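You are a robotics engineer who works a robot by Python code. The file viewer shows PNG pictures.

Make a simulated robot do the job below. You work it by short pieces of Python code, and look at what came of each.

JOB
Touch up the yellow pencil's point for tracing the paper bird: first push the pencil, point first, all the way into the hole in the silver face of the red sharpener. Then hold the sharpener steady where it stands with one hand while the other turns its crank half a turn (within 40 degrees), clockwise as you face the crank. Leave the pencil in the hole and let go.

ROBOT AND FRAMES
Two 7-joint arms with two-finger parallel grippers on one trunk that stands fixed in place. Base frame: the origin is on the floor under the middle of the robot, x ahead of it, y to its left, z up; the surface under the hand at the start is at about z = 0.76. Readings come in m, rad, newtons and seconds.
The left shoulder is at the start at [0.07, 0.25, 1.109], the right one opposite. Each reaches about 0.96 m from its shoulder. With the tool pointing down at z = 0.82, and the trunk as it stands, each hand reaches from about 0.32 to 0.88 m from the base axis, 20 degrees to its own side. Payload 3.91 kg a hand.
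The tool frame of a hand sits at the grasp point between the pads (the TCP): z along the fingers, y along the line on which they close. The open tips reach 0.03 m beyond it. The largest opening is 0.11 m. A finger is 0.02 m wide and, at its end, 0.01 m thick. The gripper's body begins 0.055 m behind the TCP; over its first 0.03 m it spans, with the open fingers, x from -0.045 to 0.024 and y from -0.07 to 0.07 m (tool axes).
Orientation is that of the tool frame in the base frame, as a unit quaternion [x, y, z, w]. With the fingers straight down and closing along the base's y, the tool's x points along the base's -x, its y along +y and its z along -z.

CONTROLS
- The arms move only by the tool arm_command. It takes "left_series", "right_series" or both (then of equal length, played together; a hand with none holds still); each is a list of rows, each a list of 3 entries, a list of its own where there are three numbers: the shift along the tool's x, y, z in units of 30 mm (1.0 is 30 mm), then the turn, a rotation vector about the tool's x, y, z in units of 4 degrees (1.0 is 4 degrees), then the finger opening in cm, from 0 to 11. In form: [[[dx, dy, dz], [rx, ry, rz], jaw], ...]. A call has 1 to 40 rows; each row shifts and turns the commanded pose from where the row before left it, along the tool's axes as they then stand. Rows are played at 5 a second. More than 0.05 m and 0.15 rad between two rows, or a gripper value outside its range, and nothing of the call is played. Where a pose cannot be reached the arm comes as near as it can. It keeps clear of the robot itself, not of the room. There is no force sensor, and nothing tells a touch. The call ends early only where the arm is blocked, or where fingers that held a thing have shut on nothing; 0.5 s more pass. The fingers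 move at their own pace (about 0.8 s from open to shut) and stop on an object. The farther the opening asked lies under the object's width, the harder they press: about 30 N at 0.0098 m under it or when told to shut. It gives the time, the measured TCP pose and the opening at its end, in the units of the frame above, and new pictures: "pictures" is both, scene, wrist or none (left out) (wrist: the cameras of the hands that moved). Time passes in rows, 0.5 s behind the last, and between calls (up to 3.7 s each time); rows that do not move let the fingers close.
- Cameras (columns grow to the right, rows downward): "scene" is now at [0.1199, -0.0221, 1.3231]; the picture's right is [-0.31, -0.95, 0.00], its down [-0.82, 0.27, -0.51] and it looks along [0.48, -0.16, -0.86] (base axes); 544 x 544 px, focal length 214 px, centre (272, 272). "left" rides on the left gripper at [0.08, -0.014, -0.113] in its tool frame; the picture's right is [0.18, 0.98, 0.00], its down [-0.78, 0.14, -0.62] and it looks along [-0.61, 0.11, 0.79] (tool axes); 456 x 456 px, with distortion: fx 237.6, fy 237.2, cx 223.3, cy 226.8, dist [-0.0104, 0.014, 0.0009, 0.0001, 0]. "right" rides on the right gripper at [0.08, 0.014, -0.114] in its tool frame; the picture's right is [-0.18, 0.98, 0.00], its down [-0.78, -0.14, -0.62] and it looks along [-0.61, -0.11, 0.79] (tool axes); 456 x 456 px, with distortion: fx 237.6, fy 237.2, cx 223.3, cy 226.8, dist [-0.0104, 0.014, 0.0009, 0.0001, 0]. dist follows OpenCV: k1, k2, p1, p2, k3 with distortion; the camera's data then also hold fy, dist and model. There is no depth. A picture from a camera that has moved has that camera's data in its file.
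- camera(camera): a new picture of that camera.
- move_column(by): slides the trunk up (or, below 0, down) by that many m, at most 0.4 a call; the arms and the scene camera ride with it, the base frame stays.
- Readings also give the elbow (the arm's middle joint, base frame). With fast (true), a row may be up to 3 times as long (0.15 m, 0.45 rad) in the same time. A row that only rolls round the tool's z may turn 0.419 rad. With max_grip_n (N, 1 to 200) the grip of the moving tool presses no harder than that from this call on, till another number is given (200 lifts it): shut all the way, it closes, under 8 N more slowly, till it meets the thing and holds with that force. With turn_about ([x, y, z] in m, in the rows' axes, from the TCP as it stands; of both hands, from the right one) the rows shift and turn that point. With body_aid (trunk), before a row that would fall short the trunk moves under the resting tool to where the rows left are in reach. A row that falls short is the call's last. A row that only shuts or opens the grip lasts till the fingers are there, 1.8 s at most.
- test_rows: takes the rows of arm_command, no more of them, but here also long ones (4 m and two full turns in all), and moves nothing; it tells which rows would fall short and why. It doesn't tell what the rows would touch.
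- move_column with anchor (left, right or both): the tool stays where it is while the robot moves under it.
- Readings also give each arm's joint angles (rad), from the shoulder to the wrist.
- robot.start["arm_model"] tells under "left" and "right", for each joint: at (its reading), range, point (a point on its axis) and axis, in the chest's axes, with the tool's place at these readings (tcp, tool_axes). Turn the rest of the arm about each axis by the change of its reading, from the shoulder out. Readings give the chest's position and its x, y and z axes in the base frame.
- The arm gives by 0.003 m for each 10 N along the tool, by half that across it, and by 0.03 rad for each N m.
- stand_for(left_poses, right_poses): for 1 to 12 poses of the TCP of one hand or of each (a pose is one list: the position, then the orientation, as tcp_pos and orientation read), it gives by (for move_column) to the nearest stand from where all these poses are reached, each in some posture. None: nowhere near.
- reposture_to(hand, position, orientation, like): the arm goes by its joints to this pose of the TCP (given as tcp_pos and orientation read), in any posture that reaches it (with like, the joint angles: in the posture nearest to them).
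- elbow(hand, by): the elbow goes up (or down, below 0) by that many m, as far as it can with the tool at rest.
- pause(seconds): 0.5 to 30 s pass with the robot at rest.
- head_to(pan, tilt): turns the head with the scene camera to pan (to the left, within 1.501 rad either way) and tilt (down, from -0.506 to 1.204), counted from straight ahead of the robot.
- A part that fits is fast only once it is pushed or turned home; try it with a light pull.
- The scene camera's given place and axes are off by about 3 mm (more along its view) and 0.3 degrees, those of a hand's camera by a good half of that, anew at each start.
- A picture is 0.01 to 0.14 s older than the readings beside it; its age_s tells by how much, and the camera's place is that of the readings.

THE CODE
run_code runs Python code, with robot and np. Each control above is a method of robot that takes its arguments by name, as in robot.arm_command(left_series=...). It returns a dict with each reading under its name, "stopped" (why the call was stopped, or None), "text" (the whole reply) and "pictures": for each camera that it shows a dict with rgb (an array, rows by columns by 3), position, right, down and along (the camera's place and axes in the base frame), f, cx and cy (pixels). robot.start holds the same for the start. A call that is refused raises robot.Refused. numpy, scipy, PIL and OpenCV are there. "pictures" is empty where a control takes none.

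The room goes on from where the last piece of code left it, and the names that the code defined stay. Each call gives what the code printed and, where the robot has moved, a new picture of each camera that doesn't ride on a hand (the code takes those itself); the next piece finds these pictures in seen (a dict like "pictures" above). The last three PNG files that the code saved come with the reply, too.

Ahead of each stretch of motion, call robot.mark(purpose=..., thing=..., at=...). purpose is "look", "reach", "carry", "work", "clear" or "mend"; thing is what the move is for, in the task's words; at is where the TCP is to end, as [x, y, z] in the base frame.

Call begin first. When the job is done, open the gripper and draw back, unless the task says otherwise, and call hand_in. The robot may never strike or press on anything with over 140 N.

Request:
begin()

```text
The code runs in /workdir/runs/start0.
t: 0.0
left_tcp_pos: [0.5732, 0.0708, 1.1449]
left_orientation: [0.0, 1.0, 0.0, -0.001]
left_width: 0.11
left_joint angles: [1.73, 0.379, -1.185, 1.56, -1.417, 2.011, -1.899]
left_elbow: [0.444, 0.3794, 1.1759]
right_tcp_pos: [0.6084, -0.3339, 1.1528]
right_orientation: [0.0, 1.0, 0.0, -0.001]
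right_width: 0.11
right_joint angles: [1.824, 0.846, -1.323, 1.51, -1.417, 2.012, -2.421]
right_elbow: [0.3401, -0.5377, 1.1837]
trunk travel left (down, up): [-0.544, 0.396]
chest position: [0.0049, -0.0019, 1.1083]
chest axes: [[1.0, -0.0002, -0.0043], [0.0002, 1.0, 0.0009], [0.0043, -0.0009, 1.0]]
head pan, tilt: [-0.314, 1.035]
at 0 s; pictures: scene
```

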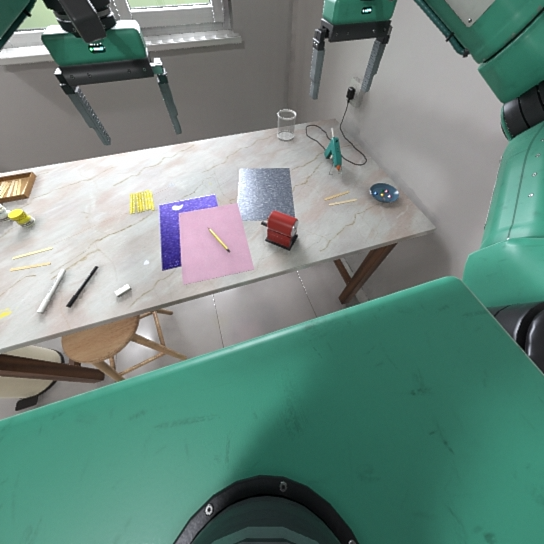

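```python
from PIL import Image
import cv2
print(robot.start.keys())
print(robot.start['arm_model'])
pics={}
for c in ['scene','left','right']:
    r=robot.camera(camera=c)
    pics[c]=r['pictures'][c]
    print(c,{k:v for k,v in pics[c].items() if k!='rgb'})
def save(p,name,box=None,s=2):
    im=Image.fromarray(p['rgb'])
    if box: im=im.crop(box)
    im=im.resize((int(im.width*s),int(im.height*s)),Image.BICUBIC)
    im.save(name)
save(pics['scene'],'a.png',(190,190,320,280),8)
save(pics['left'],'l.png')
save(pics['right'],'r.png')
```

```text
dict_keys(['stopped', 'text', 't', 'left_tcp_pos', 'left_orientation', 'left_width', 'left_joint angles', 'left_elbow', 'right_tcp_pos', 'right_orientation', 'right_width', 'right_joint angles', 'right_elbow', 'trunk travel left (down, up)', 'chest position', 'chest axes', 'head pan, tilt', 'pictures', 'arm_model'])
{'left': {'at': [1.72962, 0.37926, -1.18508, 1.55945, -1.41651, 2.01132, -1.89822], 'range': [[-1.15192, 2.96706], [-0.40143, 2.56563], [-2.56563, 2.56563], [0.03491, 2.51327], [-2.86234, 2.86234], [-2.00713, 2.00713], [-3.00197, 3.00197]], 'point': [[0.0652, 0.1754, 0.0005], [0.0652, 0.251, 0.0004], [0.1752, 0.2954, 0.0184], [0.4374, 0.3819, 0.0691], [0.4897, 0.2882, 0.1229], [0.5621, 0.0728, 0.2309], [0.5626, 0.0728, 0.1759]], 'axis': [[0.0, -1.0, 0.0009], [-0.1624, 0.0009, 0.9867], [-0.9166, -0.3704, -0.1505], [0.2879, -0.3503, -0.8913], [-0.2877, 0.8561, -0.4294], [0.9468, 0.3217, 0.0069], [-0.0076, 0.0008, 1.0]], 'slides': [False, False, False, False, False, False, False], 'tcp': [0.5636, 0.0726, 0.0409], 'tool_axes': [[-1.0, -0.0001, -0.0076], [-0.0001, 1.0, -0.0008], [0.0076, -0.0008, -1.0]]}, 'right': {'at': [1.82422, 0.84666, -1.32244, 1.51006, -1.41738, 2.01202, -2.4213], 'range': [[-1.15192, 2.96706], [-0.40143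, 2.56563], [-2.56563, 2.56563], [0.03491, 2.51327], [-2.86234, 2.86234], [-2.00713, 2.00713], [-3.00197, 3.00197]], 'point': [[0.0652, -0.1734, 0.0008], [0.0652, -0.249, 0.0008], [0.1421, -0.3389, 0.0212], [0.3342, -0.5357, 0.0771], [0.4264, -0.4809, 0.131], [0.5968, -0.331, 0.2396], [0.5972, -0.3311, 0.1846]], 'axis': [[0.0, -1.0, 0.0009], [0.2548, -0.0009, -0.967], [0.6406, -0.749, 0.1695], [-0.425, -0.162, 0.8906], [0.6772, 0.5959, 0.4316], [-0.6585, 0.7526, -0.0057], [0.0076, -0.001, -1.0]], 'slides': [False, False, False, False, False, False, False], 'tcp': [0.5983, -0.3312, 0.0496], 'tool_axes': [[-1.0, 0.0015, -0.0076], [0.0015, 1.0, -0.001], [0.0076, -0.001, -1.0]]}}
scene {'position': array([ 0.1199, -0.0221,  1.3231]), 'right': array([-3.098e-01, -9.508e-01,  5.000e-04]), 'down': array([-0.8195,  0.2667, -0.5073]), 'along': array([ 0.4822, -0.1575, -0.8618]), 'f': 214.3, 'cx': 272.0, 'cy': 272.0, 'age_s': 0.126}
left {'position': array([0.4938, 0.0565, 1.2572]), 'right': array([-0.1775,  0.9841,  0.0018]), 'down': array([0.7763, 0.1389, 0.6149]), 'along': array([ 0.6049,  0.1105, -0.7886]), 'f': 237.6, 'cx': 223.3, 'cy': 226.8, 'fy': 237.2, 'dist': array([-0.0104,  0.014 ,  0.0009,  0.0001,  0.    ]), 'model': 'radial', 'age_s': 0.113}
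right {'position': array([ 0.5279, -0.3189,  1.2652]), 'right': array([0.1805, 0.9836, 0.0015]), 'down': array([ 0.7744, -0.1431,  0.6164]), 'along': array([ 0.6065, -0.1101, -0.7875]), 'f': 237.6, 'cx': 223.3, 'cy': 226.8, 'fy': 237.2, 'dist': array([-0.0104,  0.014 ,  0.0009,  0.0001,  0.    ]), 'model': 'radial', 'age_s': 0.12}
at 0 s; pictures: a.png, l.png, r.png
```

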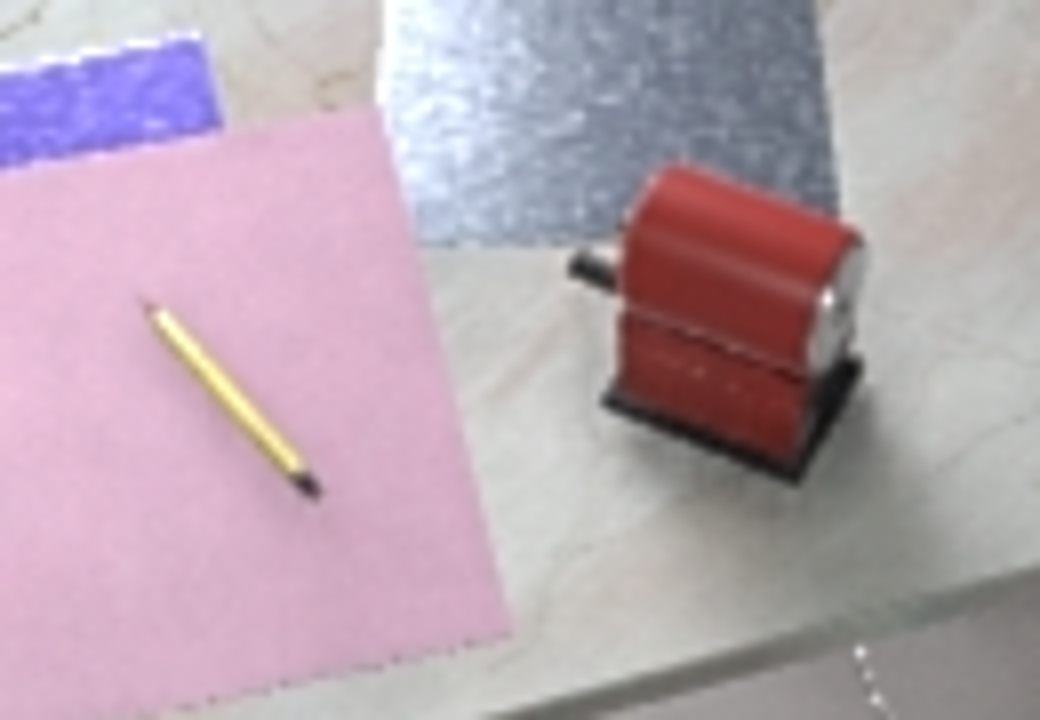

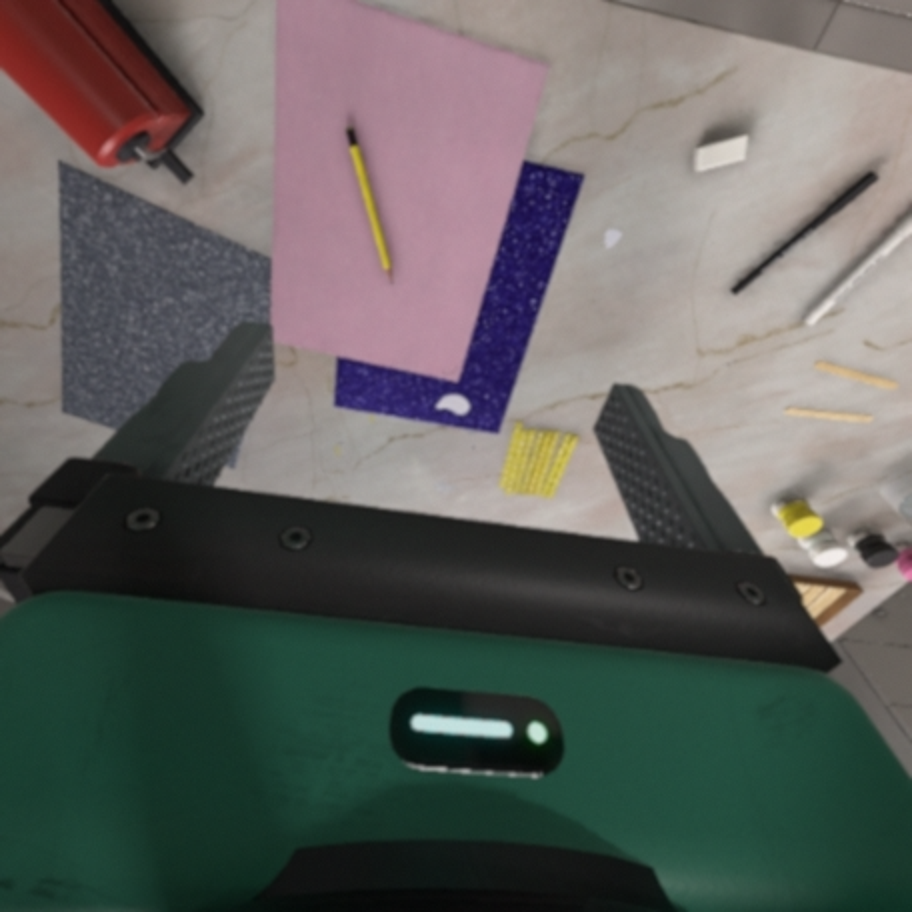

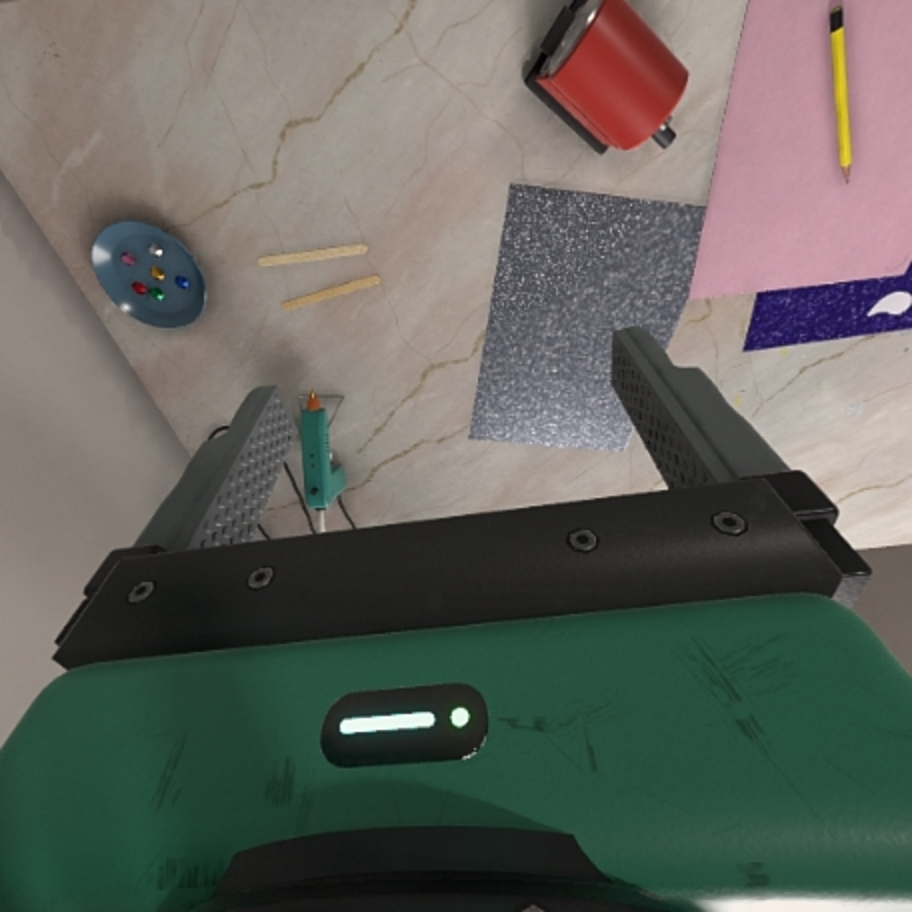

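```python
from scipy.spatial.transform import Rotation as Rot, Slerp
from scipy.optimize import least_squares
from PIL import ImageDraw
np.set_printoptions(precision=4,suppress=True,linewidth=150)
def Kd(p):
    K=np.array([[p['f'],0,p['cx']],[0,p.get('fy',p['f']),p['cy']],[0,0,1.]])
    d=np.array(p.get('dist',np.zeros(5)),float)
    return K,d
def Rc(p): return np.array([p['right'],p['down'],p['along']]).T
def ray(p,uv):
    K,d=Kd(p)
    n=cv2.undistortPoints(np.array([[uv]],float),K,d)[0,0]
    v=Rc(p)@np.array([n[0],n[1],1.]); return np.array(p['position']),v/np.linalg.norm(v)
def proj(p,X):
    K,d=Kd(p); X=np.atleast_2d(X).astype(float)
    Xc=(X-p['position'])@Rc(p)
    return cv2.projectPoints(Xc,np.zeros(3),np.zeros(3),K,d)[0][:,0]
def onz(p,uv,z):
    o,v=ray(p,uv); return o+v*(z-o[2])/v[2]
def tri(obs):
    A=np.zeros((3,3));b=np.zeros(3)
    for p,uv in obs:
        o,v=ray(p,uv);M=np.eye(3)-np.outer(v,v);A+=M;b+=M@o
    X=np.linalg.solve(A,b)
    return X,[np.round(proj(p,X)[0]-uv,2) for p,uv in obs]
def zoom(p,name,box,s,pts=None,lines=None,grid=10,gamma=1.0):
    rgb=p['rgb']
    if gamma!=1: rgb=(255*(rgb/255.)**gamma).astype(np.uint8)
    im=Image.fromarray(rgb).crop(box)
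    im=im.resize((int(im.width*s),int(im.height*s)),Image.BICUBIC)
    d=ImageDraw.Draw(im)
    f=lambda u,v:((u-box[0]+.5)*s,(v-box[1]+.5)*s)
    if grid:
        for u in range(-(-box[0]//grid)*grid,box[2],grid):
            x,_=f(u,0); d.line([x,0,x,8],fill=(0,255,255)); d.text((x+2,8),str(u),fill=(0,255,255))
        for v in range(-(-box[1]//grid)*grid,box[3],grid):
            _,y=f(0,v); d.line([0,y,8,y],fill=(0,255,255)); d.text((10,y-4),str(v),fill=(0,255,255))
    if pts is not None:
        for q in proj(p,np.array(pts)):
            x,y=f(*q); d.ellipse([x-3,y-3,x+3,y+3],outline=(0,255,0))
    if lines is not None:
        for L in lines:
            q=[f(*a) for a in proj(p,np.array(L))]
            d.line(q,fill=(0,255,0),width=1)
    im.save(name)
P0=dict(pics)
zoom(P0['scene'],'a.png',(252,202,308,258),18)
zoom(P0['left'],'l.png',(0,0,112,112),9)
zoom(P0['right'],'r.png',(255,0,355,100),10)
```

```text
at 0 s; pictures: a.png, l.png, r.png
```

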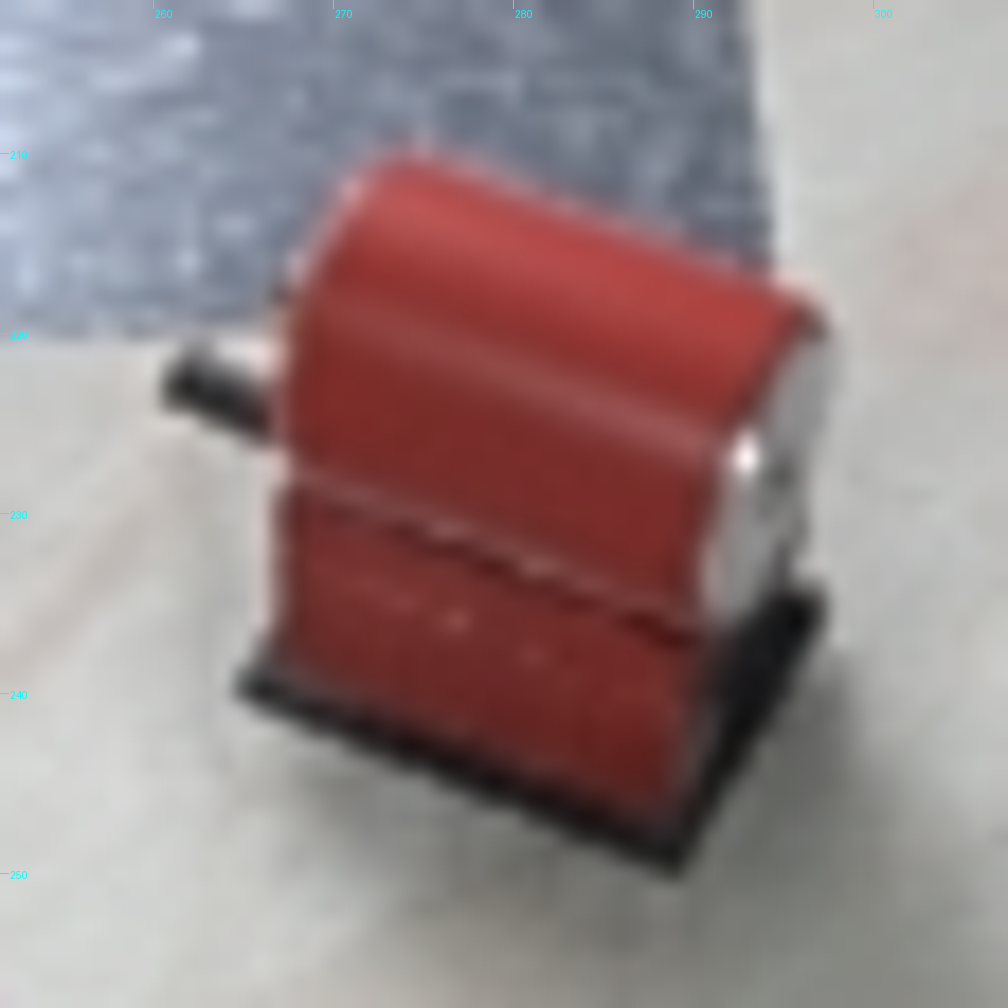

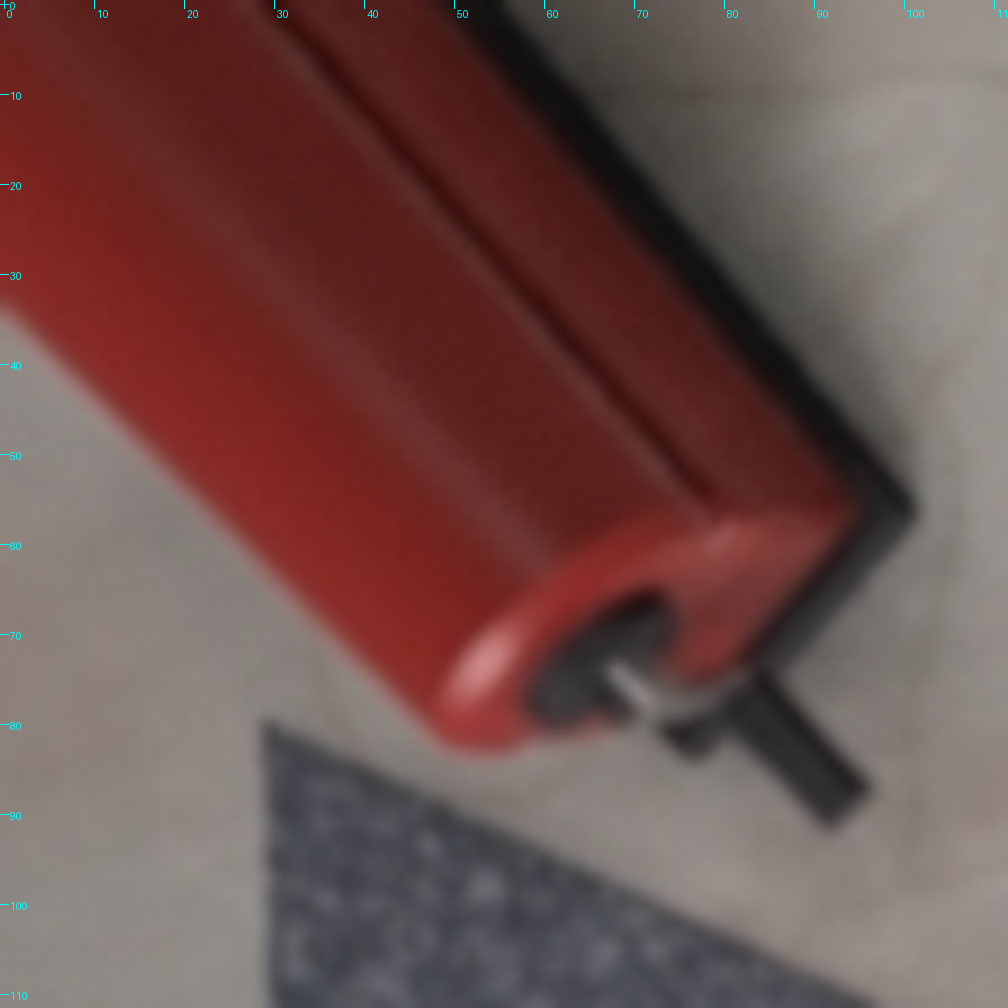

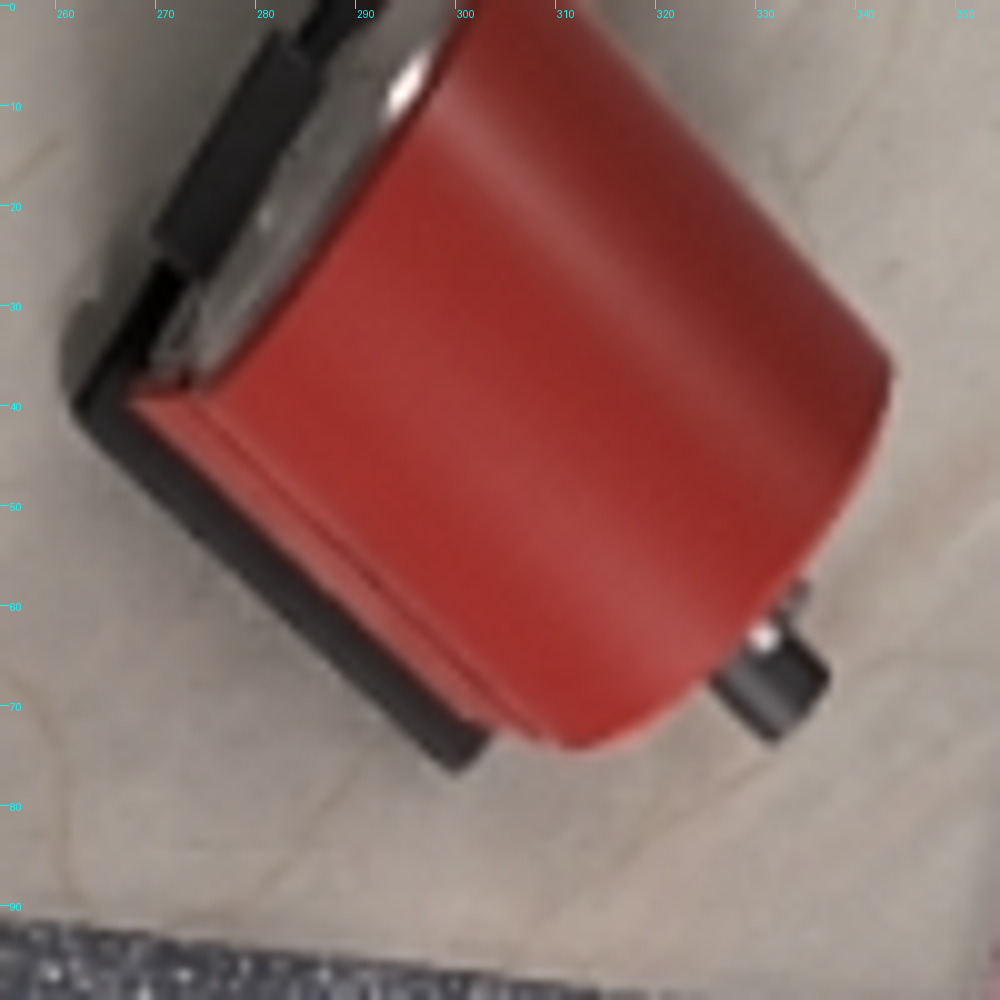

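```python
zoom(P0['scene'],'a.png',(195,215,245,265),18)
zoom(P0['left'],'l.png',(140,50,240,150),9)
zoom(P0['right'],'r.png',(356,0,456,100),9)
```

```text
at 0 s; pictures: a.png, l.png, r.png
```

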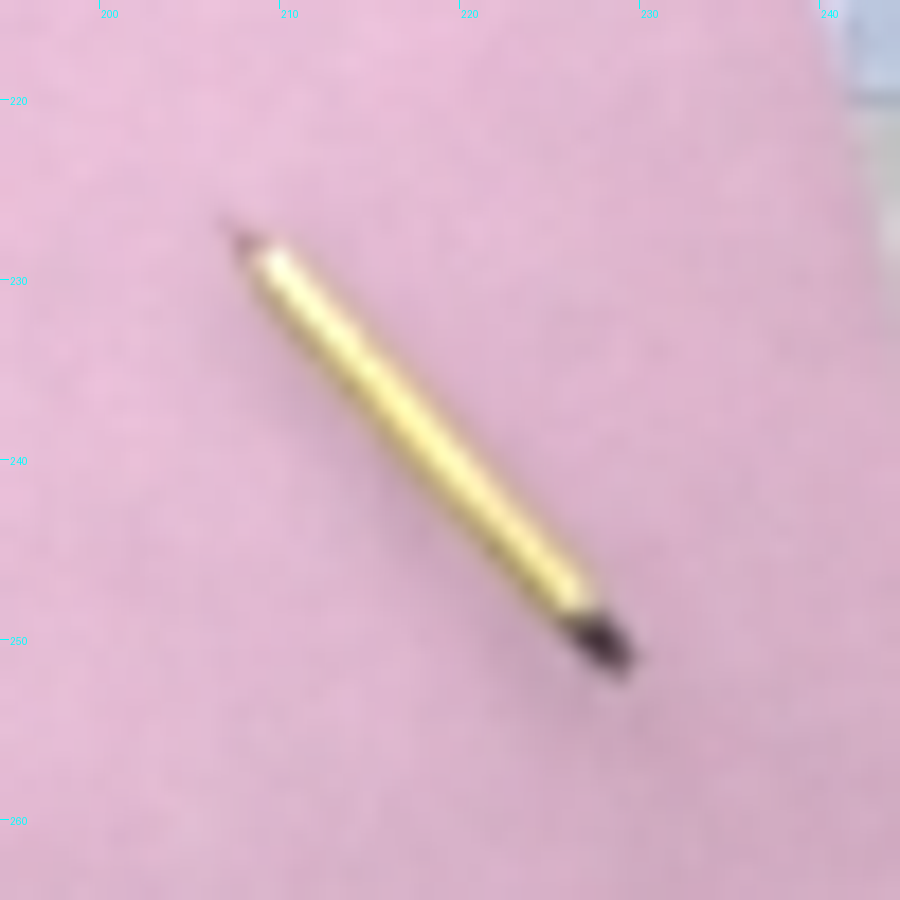

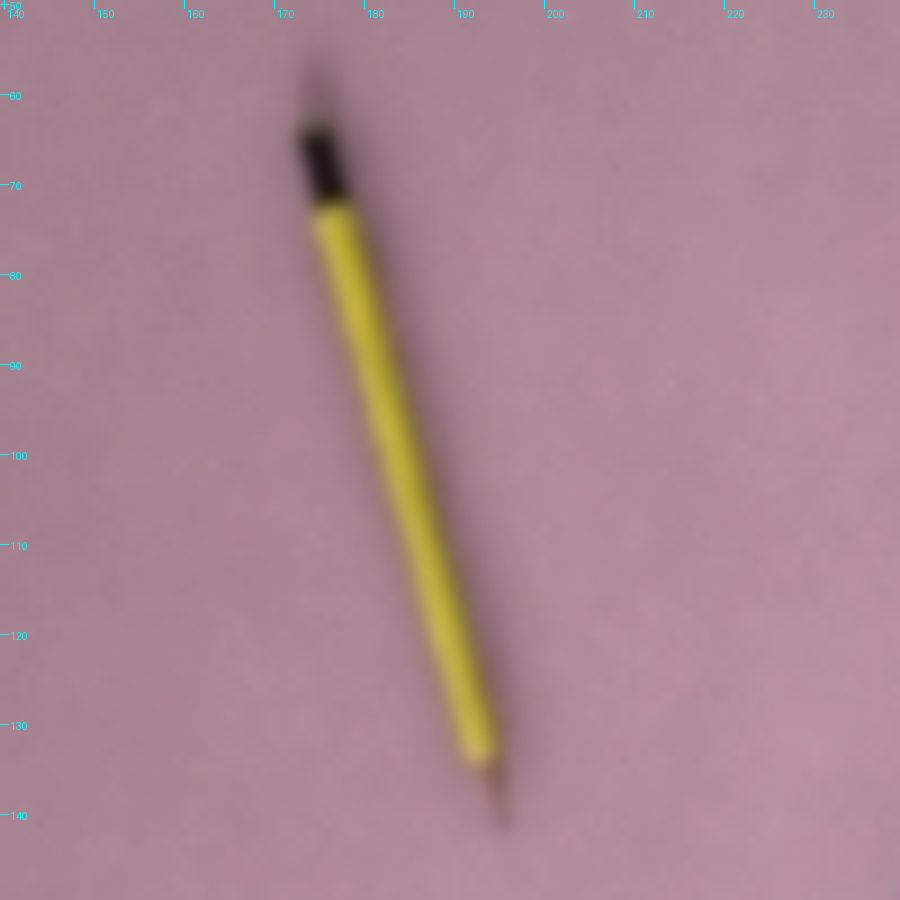

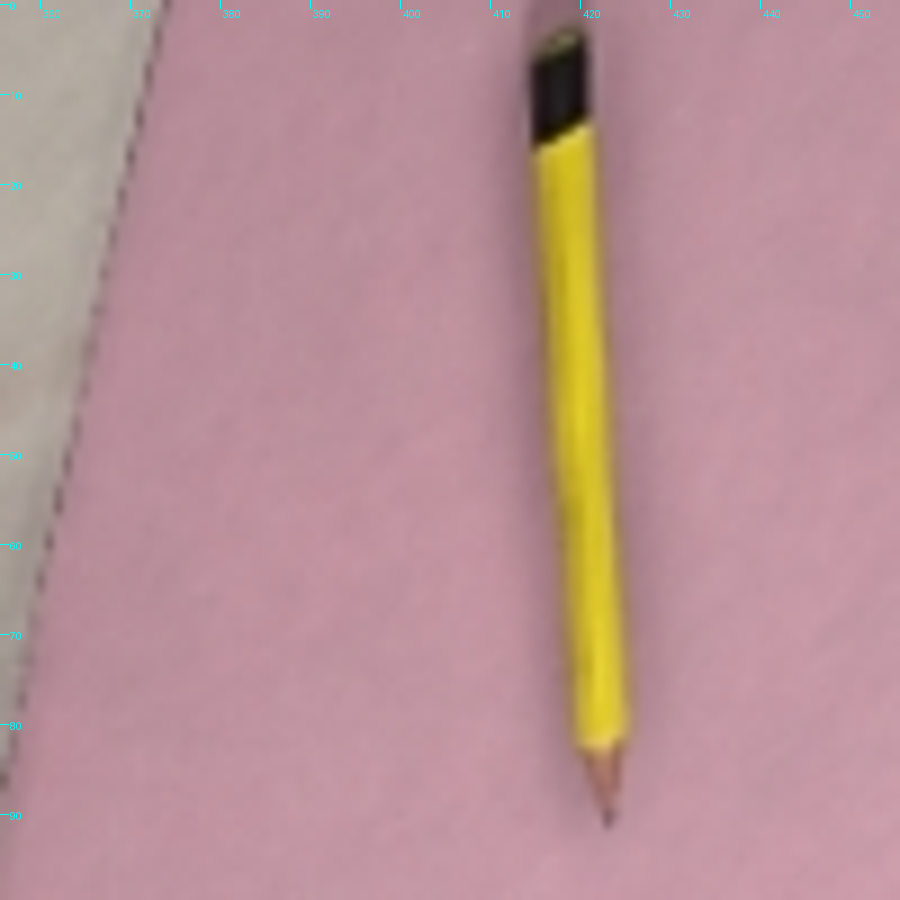

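```python
S,L,R=P0['scene'],P0['left'],P0['right']
print('tip',tri([(S,(206.8,226.6)),(L,(195.5,141.5)),(R,(423.2,91.4))]))
print('tip LR',tri([(L,(195.5,141.5)),(R,(423.2,91.4))]))
print('yel/cone',tri([(S,(209,228.6)),(L,(193,134.3)),(R,(422.5,82))]))
print('yel/black',tri([(S,(227,248.8)),(L,(176.6,72)),(R,(418.2,14.3))]))
print('end',tri([(S,(229.4,251.7)),(L,(174.4,63.3)),(R,(417.5,4.0))]))
print('grey corner',tri([(L,(29,79.5)),(R,(352,103.5)),(S,(240.7,220.5))]))
print('pink corner',tri([(L,(136,171.5)),(R,(345,149.5)),(S,(237,203))]))
print('base corner near crank',tri([(S,(264.6,240)),(L,(101.5,56.5))]))
print('base corner far face',tri([(S,(297.5,235)),(R,(261.5,40))]))
for n,p,uv in [('s1',S,(264.6,240)),('s2',S,(289,250.4)),('s3',S,(297.5,235)),('l1',L,(101.5,56.5)),('r3',R,(261.5,40.5)),('r4',R,(300,77)),('l4',L,(77,84.3))]:
    print(n,onz(p,uv,0.76),onz(p,uv,0.765))
print('knob end',tri([(S,(261.2,222.5)),(L,(94,89.3)),(R,(334.8,70.5))]))
print('knob root',tri([(L,(82,76.5)),(R,(328.5,64))]))
```

```text
tip (array([0.6643, 0.0302, 0.7708]), [array([1.02, 0.78]), array([-0.14,  1.98]), array([ 2.11, -1.09])])
tip LR (array([0.6645, 0.0299, 0.7658]), [array([-0.07,  1.19]), array([ 0.03, -1.4 ])])
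yel/cone (array([0.6493, 0.0237, 0.7734]), [array([1.29, 1.01]), array([-0.2,  1.6]), array([ 2.79, -0.28])])
yel/black (array([ 0.551 , -0.0149,  0.7718]), [array([0.79, 0.66]), array([-0.32,  2.46]), array([ 2.46, -1.95])])
end (array([ 0.5389, -0.0195,  0.7705]), [array([0.69, 0.59]), array([-0.3 ,  2.23]), array([ 2.25, -1.79])])
grey corner (array([ 0.5917, -0.1325,  0.887 ]), [array([47.79, 19.94]), array([ 17.34, -34.38]), array([ 17.01, -15.77])])
pink corner (array([ 0.7536, -0.0937,  0.765 ]), [array([-0.07,  0.79]), array([ 0.78, -0.13]), array([0.48, 0.43])])
base corner near crank (array([ 0.5475, -0.1364,  0.7768]), [array([-0.03,  0.01]), array([-0.04,  0.  ])])
base corner far face (array([ 0.5394, -0.2527,  0.7664]), [array([1.04, 0.35]), array([1.96, 1.23])])
s1 [ 0.5606 -0.1399  0.76  ] [ 0.5567 -0.1389  0.765 ]
s2 [ 0.4952 -0.2026  0.76  ] [ 0.4918 -0.201   0.765 ]
s3 [ 0.5467 -0.2524  0.76  ] [ 0.543  -0.2504  0.765 ]
l1 [ 0.5493 -0.1431  0.76  ] [ 0.5488 -0.1411  0.765 ]
r3 [ 0.538 -0.255  0.76 ] [ 0.5379 -0.2556  0.765 ]
r4 [ 0.6026 -0.1907  0.76  ] [ 0.6019 -0.1919  0.765 ]
l4 [ 0.5996 -0.1921  0.76  ] [ 0.5986 -0.1896  0.765 ]
knob end (array([ 0.5961, -0.1438,  0.8038]), [array([0.93, 0.49]), array([0.38, 2.28]), array([ 1.65, -1.23])])
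knob root (array([ 0.5815, -0.1587,  0.8067]), [array([0.53, 3.32]), array([-0.09, -3.38])])
at 0 s; pictures: none, as the robot has not moved
```

```python
zoom(S,'a.png',(0,0,220,170),5,grid=20)
zoom(S,'b.png',(280,0,544,200),4,grid=20)
print(robot.start['text'])
help(robot.arm_command); help(robot.test_rows)
```

```text
t: 0.0
left_tcp_pos: [0.5732, 0.0708, 1.1449]
left_orientation: [0.0, 1.0, 0.0, -0.001]
left_width: 0.11
left_joint angles: [1.73, 0.379, -1.185, 1.56, -1.417, 2.011, -1.899]
left_elbow: [0.444, 0.3794, 1.1759]
right_tcp_pos: [0.6084, -0.3339, 1.1528]
right_orientation: [0.0, 1.0, 0.0, -0.001]
right_width: 0.11
right_joint angles: [1.824, 0.846, -1.323, 1.51, -1.417, 2.012, -2.421]
right_elbow: [0.3401, -0.5377, 1.1837]
trunk travel left (down, up): [-0.544, 0.396]
chest position: [0.0049, -0.0019, 1.1083]
chest axes: [[1.0, -0.0002, -0.0043], [0.0002, 1.0, 0.0009], [0.0043, -0.0009, 1.0]]
head pan, tilt: [-0.314, 1.035]
Help on function call in module __main__:

call(**given)

Help on function call in module __main__:

call(**given)
at 0 s; pictures: a.png, b.png
```

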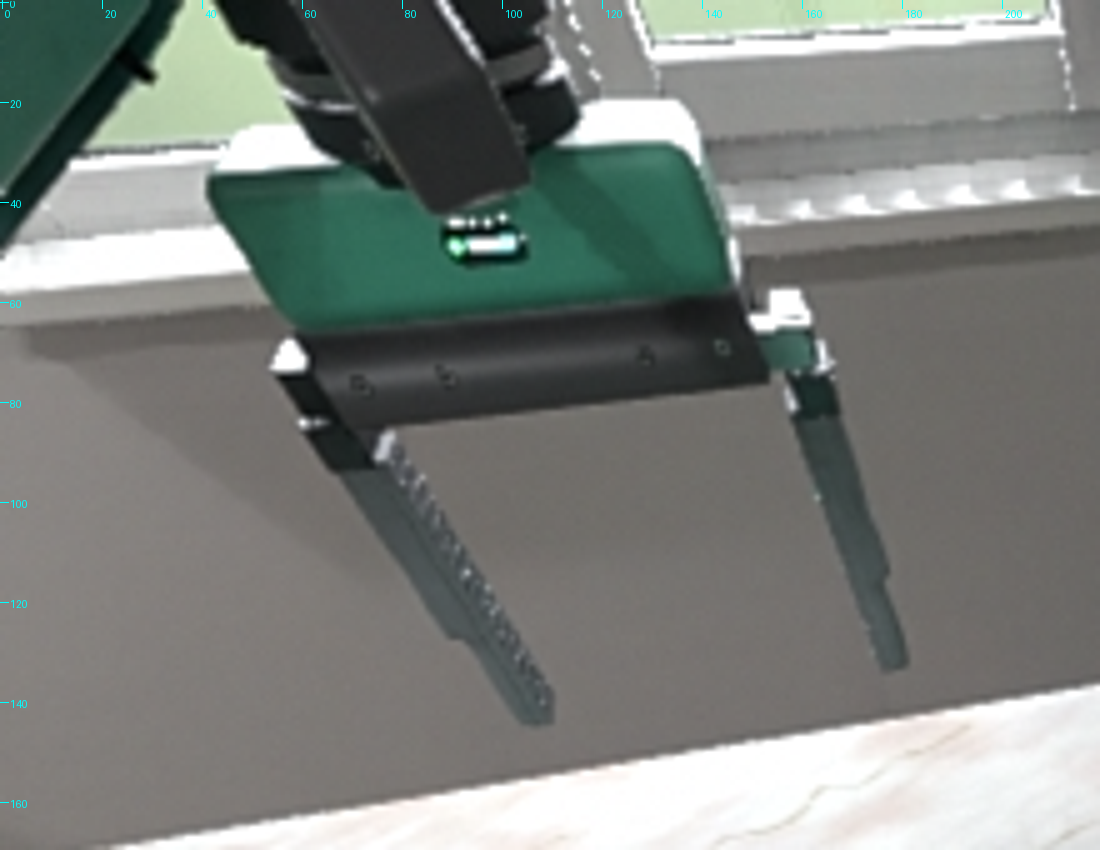

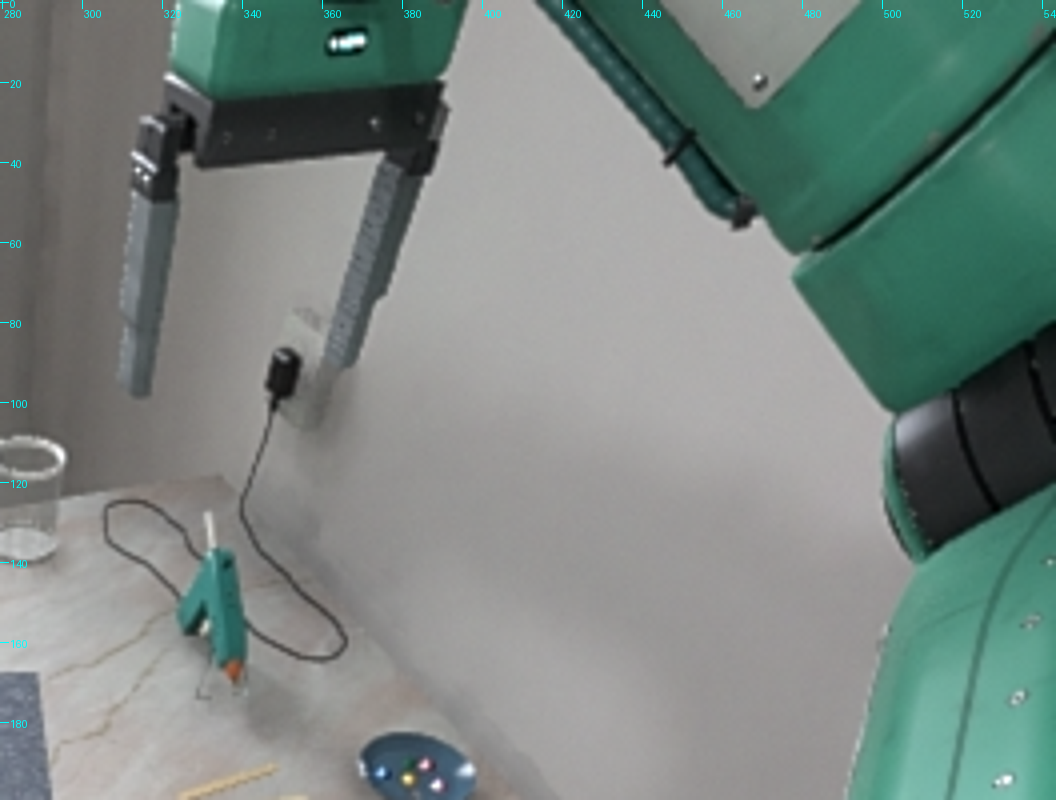

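```python
print('table corner',onz(S,(436,230),0.76),onz(S,(335,119),0.76),'front edge',onz(S,(200,295),0.76))
def rect(p,z,xr=(0.42,0.95),yr=(-0.45,0.3),res=0.001):
    xs=np.arange(xr[1],xr[0],-res); ys=np.arange(yr[1],yr[0],-res)
    X,Y=np.meshgrid(xs,ys,indexing='ij')
    P=np.stack([X,Y,np.full_like(X,z)],-1).reshape(-1,3)
    uv=proj(p,P).reshape(len(xs),len(ys),2).astype(np.float32)
    return cv2.remap(p['rgb'],uv[...,0],uv[...,1],cv2.INTER_CUBIC)
rs=[rect(p,0.762) for p in (S,L,R)]
g=[cv2.cvtColor(r,cv2.COLOR_RGB2GRAY).astype(float) for r in rs]
g=[np.clip(a/np.median(a[a>0])*150,0,255).astype(np.uint8) for a in g]
top=np.concatenate([np.concatenate(rs[:2],1),np.concatenate([rs[2],np.stack(g,-1)],1)],0)
Image.fromarray(top).save('a.png')
```

```text
table corner [ 0.4197 -0.7148  0.76  ] [ 1.2205 -0.7295  0.76  ] front edge [0.4261 0.095  0.76  ]
at 0 s; pictures: a.png
```

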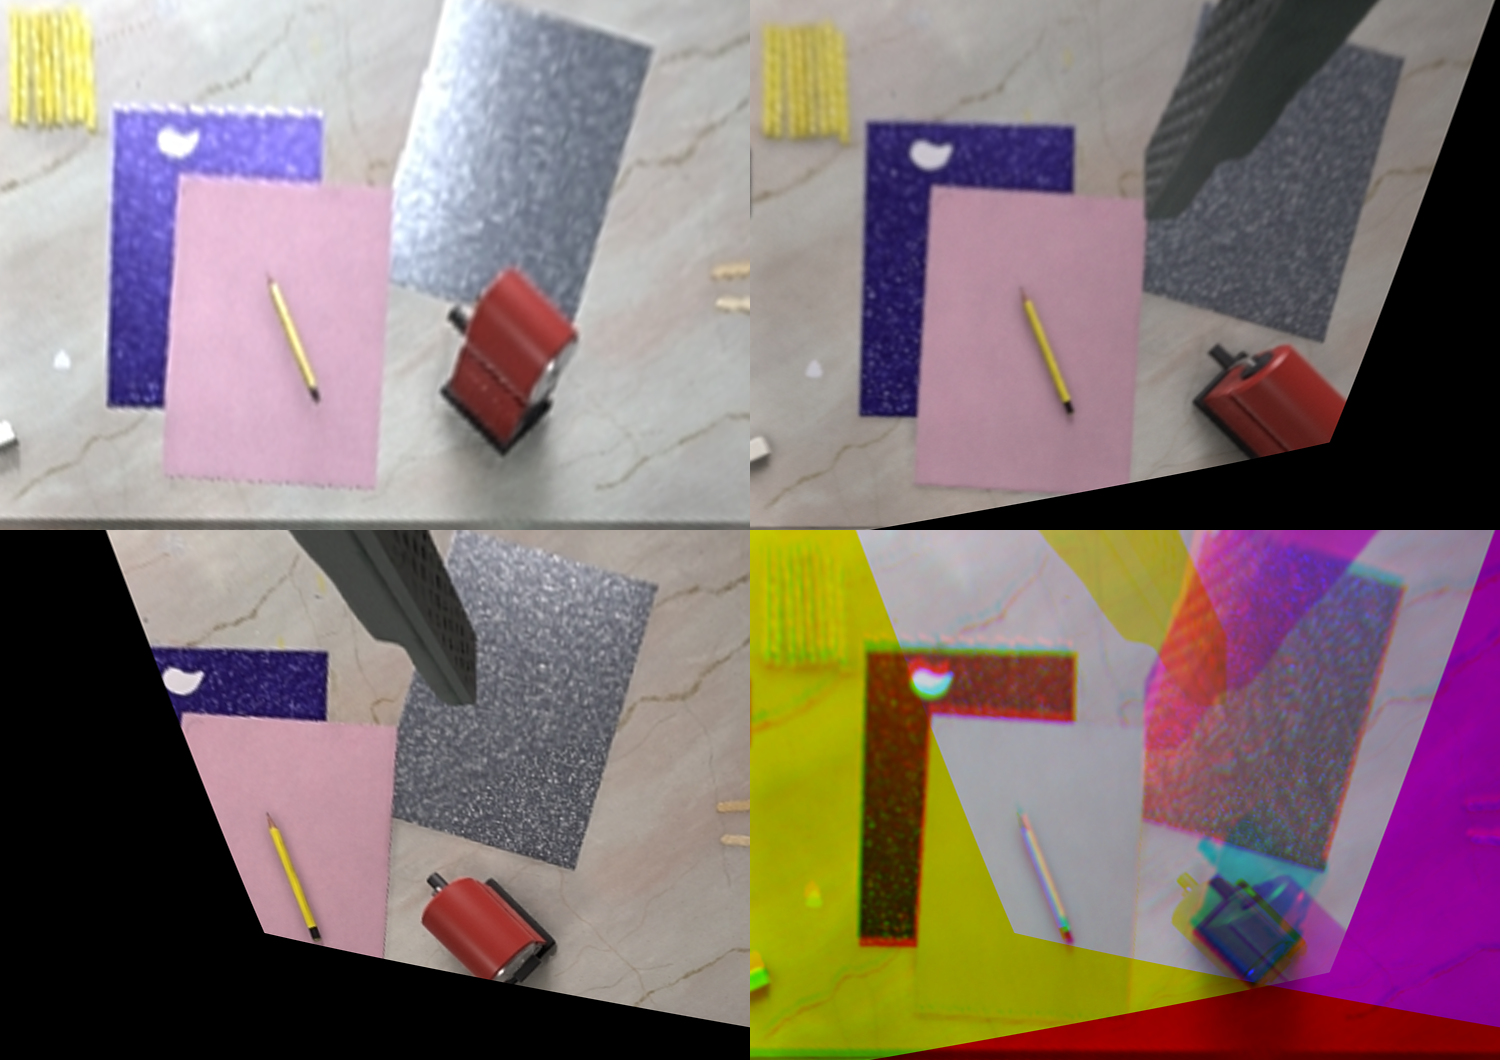

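```python
UP=np.array([0,0,1.])
def unit(v): v=np.array(v,float); return v/np.linalg.norm(v)
def frame(x,z):
    z=unit(z); x=unit(np.array(x)-z*np.dot(x,z)); return Rot.from_matrix(np.array([x,np.cross(z,x),z]).T)
def dirs(deg):
    t=np.radians(deg); return np.array([np.cos(t),np.sin(t),0]),np.array([-np.sin(t),np.cos(t),0])
cd=lambda d:np.cos(np.radians(d)); sd=lambda d:np.sin(np.radians(d))
st=robot.start
cmd={h:(np.array(st[h+'_tcp_pos']),Rot.from_quat(st[h+'_orientation']),11.0) for h in('left','right')}
def torows(start,poses):
    p,r,_=start; rows=[]
    for q,s,j in poses:
        d=r.inv().apply(np.array(q)-p)/0.03
        w=np.degrees((r.inv()*s).as_rotvec())/4
        rows.append([[float(v) for v in d],[float(v) for v in w],float(j)]); p,r=np.array(q),s
    return rows
C=np.array([0.545,-0.197,0.84]); A,B=dirs(45)
U,V=dirs(21.6)
def Rhold(roll): return frame(-A,-cd(roll)*UP+sd(roll)*B)
def Rins(roll): return frame(-A,-cd(roll)*UP-sd(roll)*B)
def Rcr(pitch,roll):
    rad=cd(roll)*UP+sd(roll)*B
    return frame(-A,-sd(pitch)*A-cd(pitch)*rad)
zz=lambda r:r.apply([0,0,1.])
Rp=frame(-U,-UP); G=np.array([0.556,-0.013,0.80])
for rr in (0,15):
    rh=Rhold(rr); ph=C-0.018*zz(rh)
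    ri=Rins(70); rc=Rcr(50,20)
    kn=lambda th:C+0.068*A+0.032*(-cd(th)*UP-sd(th)*B)-0.02*zz(rc)
    Lp=[(G+0.1*UP,Rp,4),(G,Rp,4),(G+0.08*UP,Rp,1),(C-0.18*A+0.1*B+0.03*UP,ri,1),(C-0.175*A-0.026*zz(ri),ri,1),(C-0.11*A-0.026*zz(ri),ri,1),(C-0.09*A-0.026*zz(ri),ri,1),(C-0.11*A-0.1*zz(ri),ri,3),(C+0.08*A+0.15*B+0.03*UP,rc,3),(kn(0)-0.06*zz(rc),rc,3),(kn(0),rc,3),(kn(90),rc,1),(kn(180),rc,1)]
    Rq=[(ph-0.1*zz(rh),rh,11)]+[(ph,rh,6.4)]*(len(Lp)-1)
    r=robot.test_rows(left_series=torows(cmd['left'],Lp),right_series=torows(cmd['right'],Rq))
    print(rr,r)
```

```text
0 {'stopped': None, 'text': 'left hand would fall short: row 4, 5, 6, 7, 8, 9, 10, 11, 12, 13 (row 4: joint 2, 5 at its end (1 is at the shoulder); short by 0.032 m and 0.122 rad; another posture of the arm reaches the last pose; with body_aid the robot looks for a place from which the rows are in reach)', 'left hand would fall short': 'row 4, 5, 6, 7, 8, 9, 10, 11, 12, 13 (row 4: joint 2, 5 at its end (1 is at the shoulder); short by 0.032 m and 0.122 rad; another posture of the arm reaches the last pose; with body_aid the robot looks for a place from which the rows are in reach)', 'pictures': {}}
15 {'stopped': None, 'text': 'left hand would fall short: row 4, 5, 6, 7, 8, 9, 10, 11, 12, 13 (row 4: joint 2, 5 at its end (1 is at the shoulder); short by 0.032 m and 0.122 rad; another posture of the arm reaches the last pose; with body_aid the robot looks for a place from which the rows are in reach)', 'left hand would fall short': 'row 4, 5, 6, 7, 8, 9, 10, 11, 12, 13 (row 4: joint 2, 5 at its end (1 is at the shoulder); short by 0.032 m and 0.122 rad; another posture of the arm reaches the last pose; with body_aid the robot looks for a place from which the rows are in reach)', 'pictures': {}}
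at 0 s; pictures: scene
```

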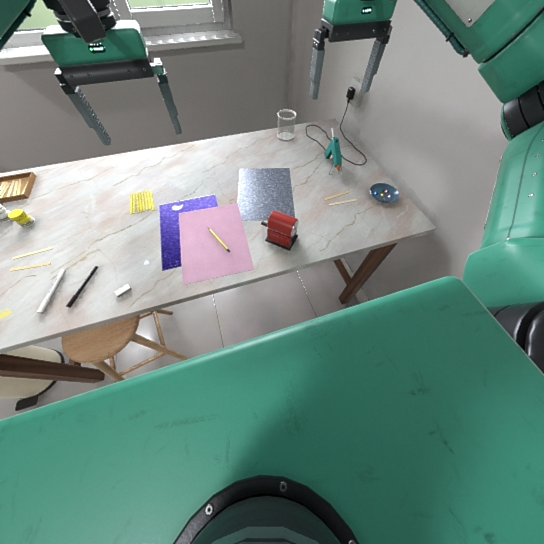

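```python
AM=st['arm_model']; CH=np.array(st['chest position']); CA=np.array(st['chest axes']).T
def fk(h,q,dz=0):
    m=AM[h]; Rm=np.eye(3); t=np.zeros(3); pts=[];axs=[]
    for i in range(7):
        p=np.array(m['point'][i]);a=unit(m['axis'][i])
        pts.append(Rm@p+t); axs.append(Rm@a)
        Ri=Rot.from_rotvec(a*(q[i]-m['at'][i])).as_matrix()
        t=Rm@(p-Ri@p)+t; Rm=Rm@Ri
    tcp=Rm@np.array(m['tcp'])+t; T=Rm@np.array(m['tool_axes']).T
    o=CH+dz*UP
    return CA@tcp+o,Rot.from_matrix(CA@T),np.array(pts)@CA.T+o,np.array(axs)@CA.T
def ik(h,q,p,r,dz=0,it=30):
    q=np.array(q,float); rg=np.array(AM[h]['range'])
    for _ in range(it):
        t,T,pts,axs=fk(h,q,dz)
        e=np.r_[p-t,0.3*(r*T.inv()).as_rotvec()]
        if np.linalg.norm(e)<1e-4: break
        J=np.r_[np.cross(axs,t-pts).T,0.3*axs.T]
        free=np.ones(7,bool)
        for k in range(4):
            Jf=J*free; dq=Jf.T@np.linalg.solve(Jf@Jf.T+1e-4*np.eye(6),e)
            bad=((q+dq<rg[:,0])&(q<=rg[:,0]+1e-6))|((q+dq>rg[:,1])&(q>=rg[:,1]-1e-6))
            if not (bad&free).any(): break
            free&=~bad
        dq*=min(1,0.2/np.abs(dq).max())
        q=np.clip(q+dq,rg[:,0],rg[:,1])
    return q,np.linalg.norm(e)
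def sim(h,q,start,poses,dz=0,n=10):
    p,r,_=start
    for k,(p2,r2,_) in enumerate(poses):
        sl=Slerp([0,1],Rot.concatenate([r,r2]))
        for s in np.linspace(0,1,n+1)[1:]:
            q,e=ik(h,q,p+(p2-p)*s,sl(s),dz)
        t,T,pts,axs=fk(h,q,dz)
        print(k+1,np.round(q,2),'err %.3f'%e,'elb',np.round(pts[3],2),'wr',np.round(pts[5],2))
        p,r=p2,r2
    return q
print(fk('left',st['left_joint angles'])[0])
sim('left',st['left_joint angles'],cmd['left'],Lp)
sim('right',st['right_joint angles'],cmd['right'],Rq[:2])
print('option B')
ri=Rins(0)
Rb=[(G+0.1*UP,Rp,4),(G,Rp,4),(G+0.08*UP,Rp,1),(C-0.18*A+0.08*B+0.03*UP,ri,1),(C-0.175*A-0.026*zz(ri),ri,1),(C-0.10*A-0.026*zz(ri),ri,1),(C+0.08*UP,ri,11),(C+0.01*UP,ri,11)]
sim('right',st['right_joint angles'],cmd['right'],Rb)
print(robot.test_rows(right_series=torows(cmd['right'],Rb))['text'])
```

```text
[0.5686 0.0703 1.147 ]
1 [ 1.41  0.28 -1.41  1.65 -1.72  1.69 -1.42] err 0.000 elb [0.46 0.34 1.05] wr [ 0.56 -0.01  1.09]
2 [ 1.28  0.28 -1.51  1.6  -1.85  1.56 -1.45] err 0.000 elb [0.44 0.34 1.  ] wr [ 0.56 -0.01  0.99]
3 [ 1.38  0.28 -1.43  1.65 -1.75  1.67 -1.42] err 0.000 elb [0.45 0.34 1.04] wr [ 0.56 -0.01  1.07]
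4 [ 1.81 -0.4  -2.11  2.04 -2.86  1.38  0.63] err 0.020 elb [0.42 0.08 1.18] wr [ 0.22 -0.13  0.95]
5 [ 1.73 -0.4  -2.12  1.8  -2.86  1.2   0.53] err 0.027 elb [0.43 0.08 1.16] wr [ 0.28 -0.18  0.94]
6 [ 1.9  -0.4  -2.26  1.84 -2.86  1.11  0.75] err 0.031 elb [0.42 0.08 1.21] wr [ 0.32 -0.15  0.94]
7 [ 1.94 -0.4  -2.29  1.85 -2.86  1.09  0.8 ] err 0.034 elb [0.41 0.08 1.23] wr [ 0.33 -0.14  0.94]
8 [ 2.02 -0.4  -2.25  2.08 -2.86  1.26  0.88] err 0.025 elb [0.4  0.08 1.25] wr [ 0.27 -0.1   0.96]
9 [ 1.02  0.47 -1.16  1.71 -1.27  1.24 -1.49] err 0.000 elb [0.39 0.41 0.92] wr [0.57 0.1  0.98]
10 [ 1.14  0.17 -1.15  1.11 -1.22  1.37 -1.75] err 0.000 elb [0.43 0.3  0.95] wr [0.7  0.04 0.97]
11 [ 1.09  0.11 -1.19  1.1  -1.27  1.3  -1.74] err 0.000 elb [0.43 0.27 0.93] wr [ 0.67 -0.    0.93]
12 [ 1.16  0.03 -1.17  0.98 -1.25  1.34 -1.75] err 0.000 elb [0.44 0.24 0.95] wr [ 0.7  -0.03  0.97]
13 [ 1.16  0.13 -1.16  1.17 -1.24  1.33 -1.64] err 0.000 elb [0.44 0.28 0.96] wr [ 0.67 -0.    1.  ]
1 [ 1.46  0.81 -1.34  1.72 -1.36  1.69 -2.99] err 0.000 elb [ 0.36 -0.53  1.08] wr [ 0.6  -0.25  1.14]
2 [ 1.32  0.81 -1.41  1.77 -1.49  1.54 -2.97] err 0.000 elb [ 0.35 -0.53  1.04] wr [ 0.58 -0.24  1.04]
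option B
1 [ 1.48  0.35 -1.51  1.69 -1.65  1.61 -2.18] err 0.000 elb [ 0.45 -0.37  1.08] wr [ 0.56 -0.01  1.09]
2 [ 1.36  0.34 -1.6   1.64 -1.78  1.48 -2.2 ] err 0.000 elb [ 0.45 -0.36  1.03] wr [ 0.56 -0.01  0.99]
3 [ 1.46  0.35 -1.53  1.69 -1.68  1.59 -2.18] err 0.000 elb [ 0.45 -0.37  1.07] wr [ 0.56 -0.01  1.07]
4 [ 1.41  1.19 -1.57  2.46 -1.73  1.52 -2.65] err 0.000 elb [ 0.23 -0.62  1.08] wr [ 0.36 -0.27  1.06]
5 [ 1.42  1.25 -1.56  2.27 -1.7   1.49 -2.91] err 0.000 elb [ 0.21 -0.62  1.09] wr [ 0.42 -0.32  1.06]
6 [ 1.43  1.04 -1.56  2.13 -1.69  1.52 -2.83] err 0.000 elb [ 0.29 -0.59  1.08] wr [ 0.47 -0.27  1.06]
7 [ 1.52  0.79 -1.51  1.91 -1.59  1.61 -2.81] err 0.000 elb [ 0.37 -0.52  1.1 ] wr [ 0.54 -0.2   1.11]
8 [ 1.42  0.78 -1.57  1.89 -1.7   1.51 -2.81] err 0.000 elb [ 0.36 -0.52  1.07] wr [ 0.54 -0.2   1.04]
right hand would fall short: row 1, 2 (row 1: the arm would meet the other arm; short by 0.031 m and 0.035 rad; another posture of the arm reaches the last pose; with body_aid the robot looks for a place from which the rows are in reach)
at 0 s; pictures: scene
```

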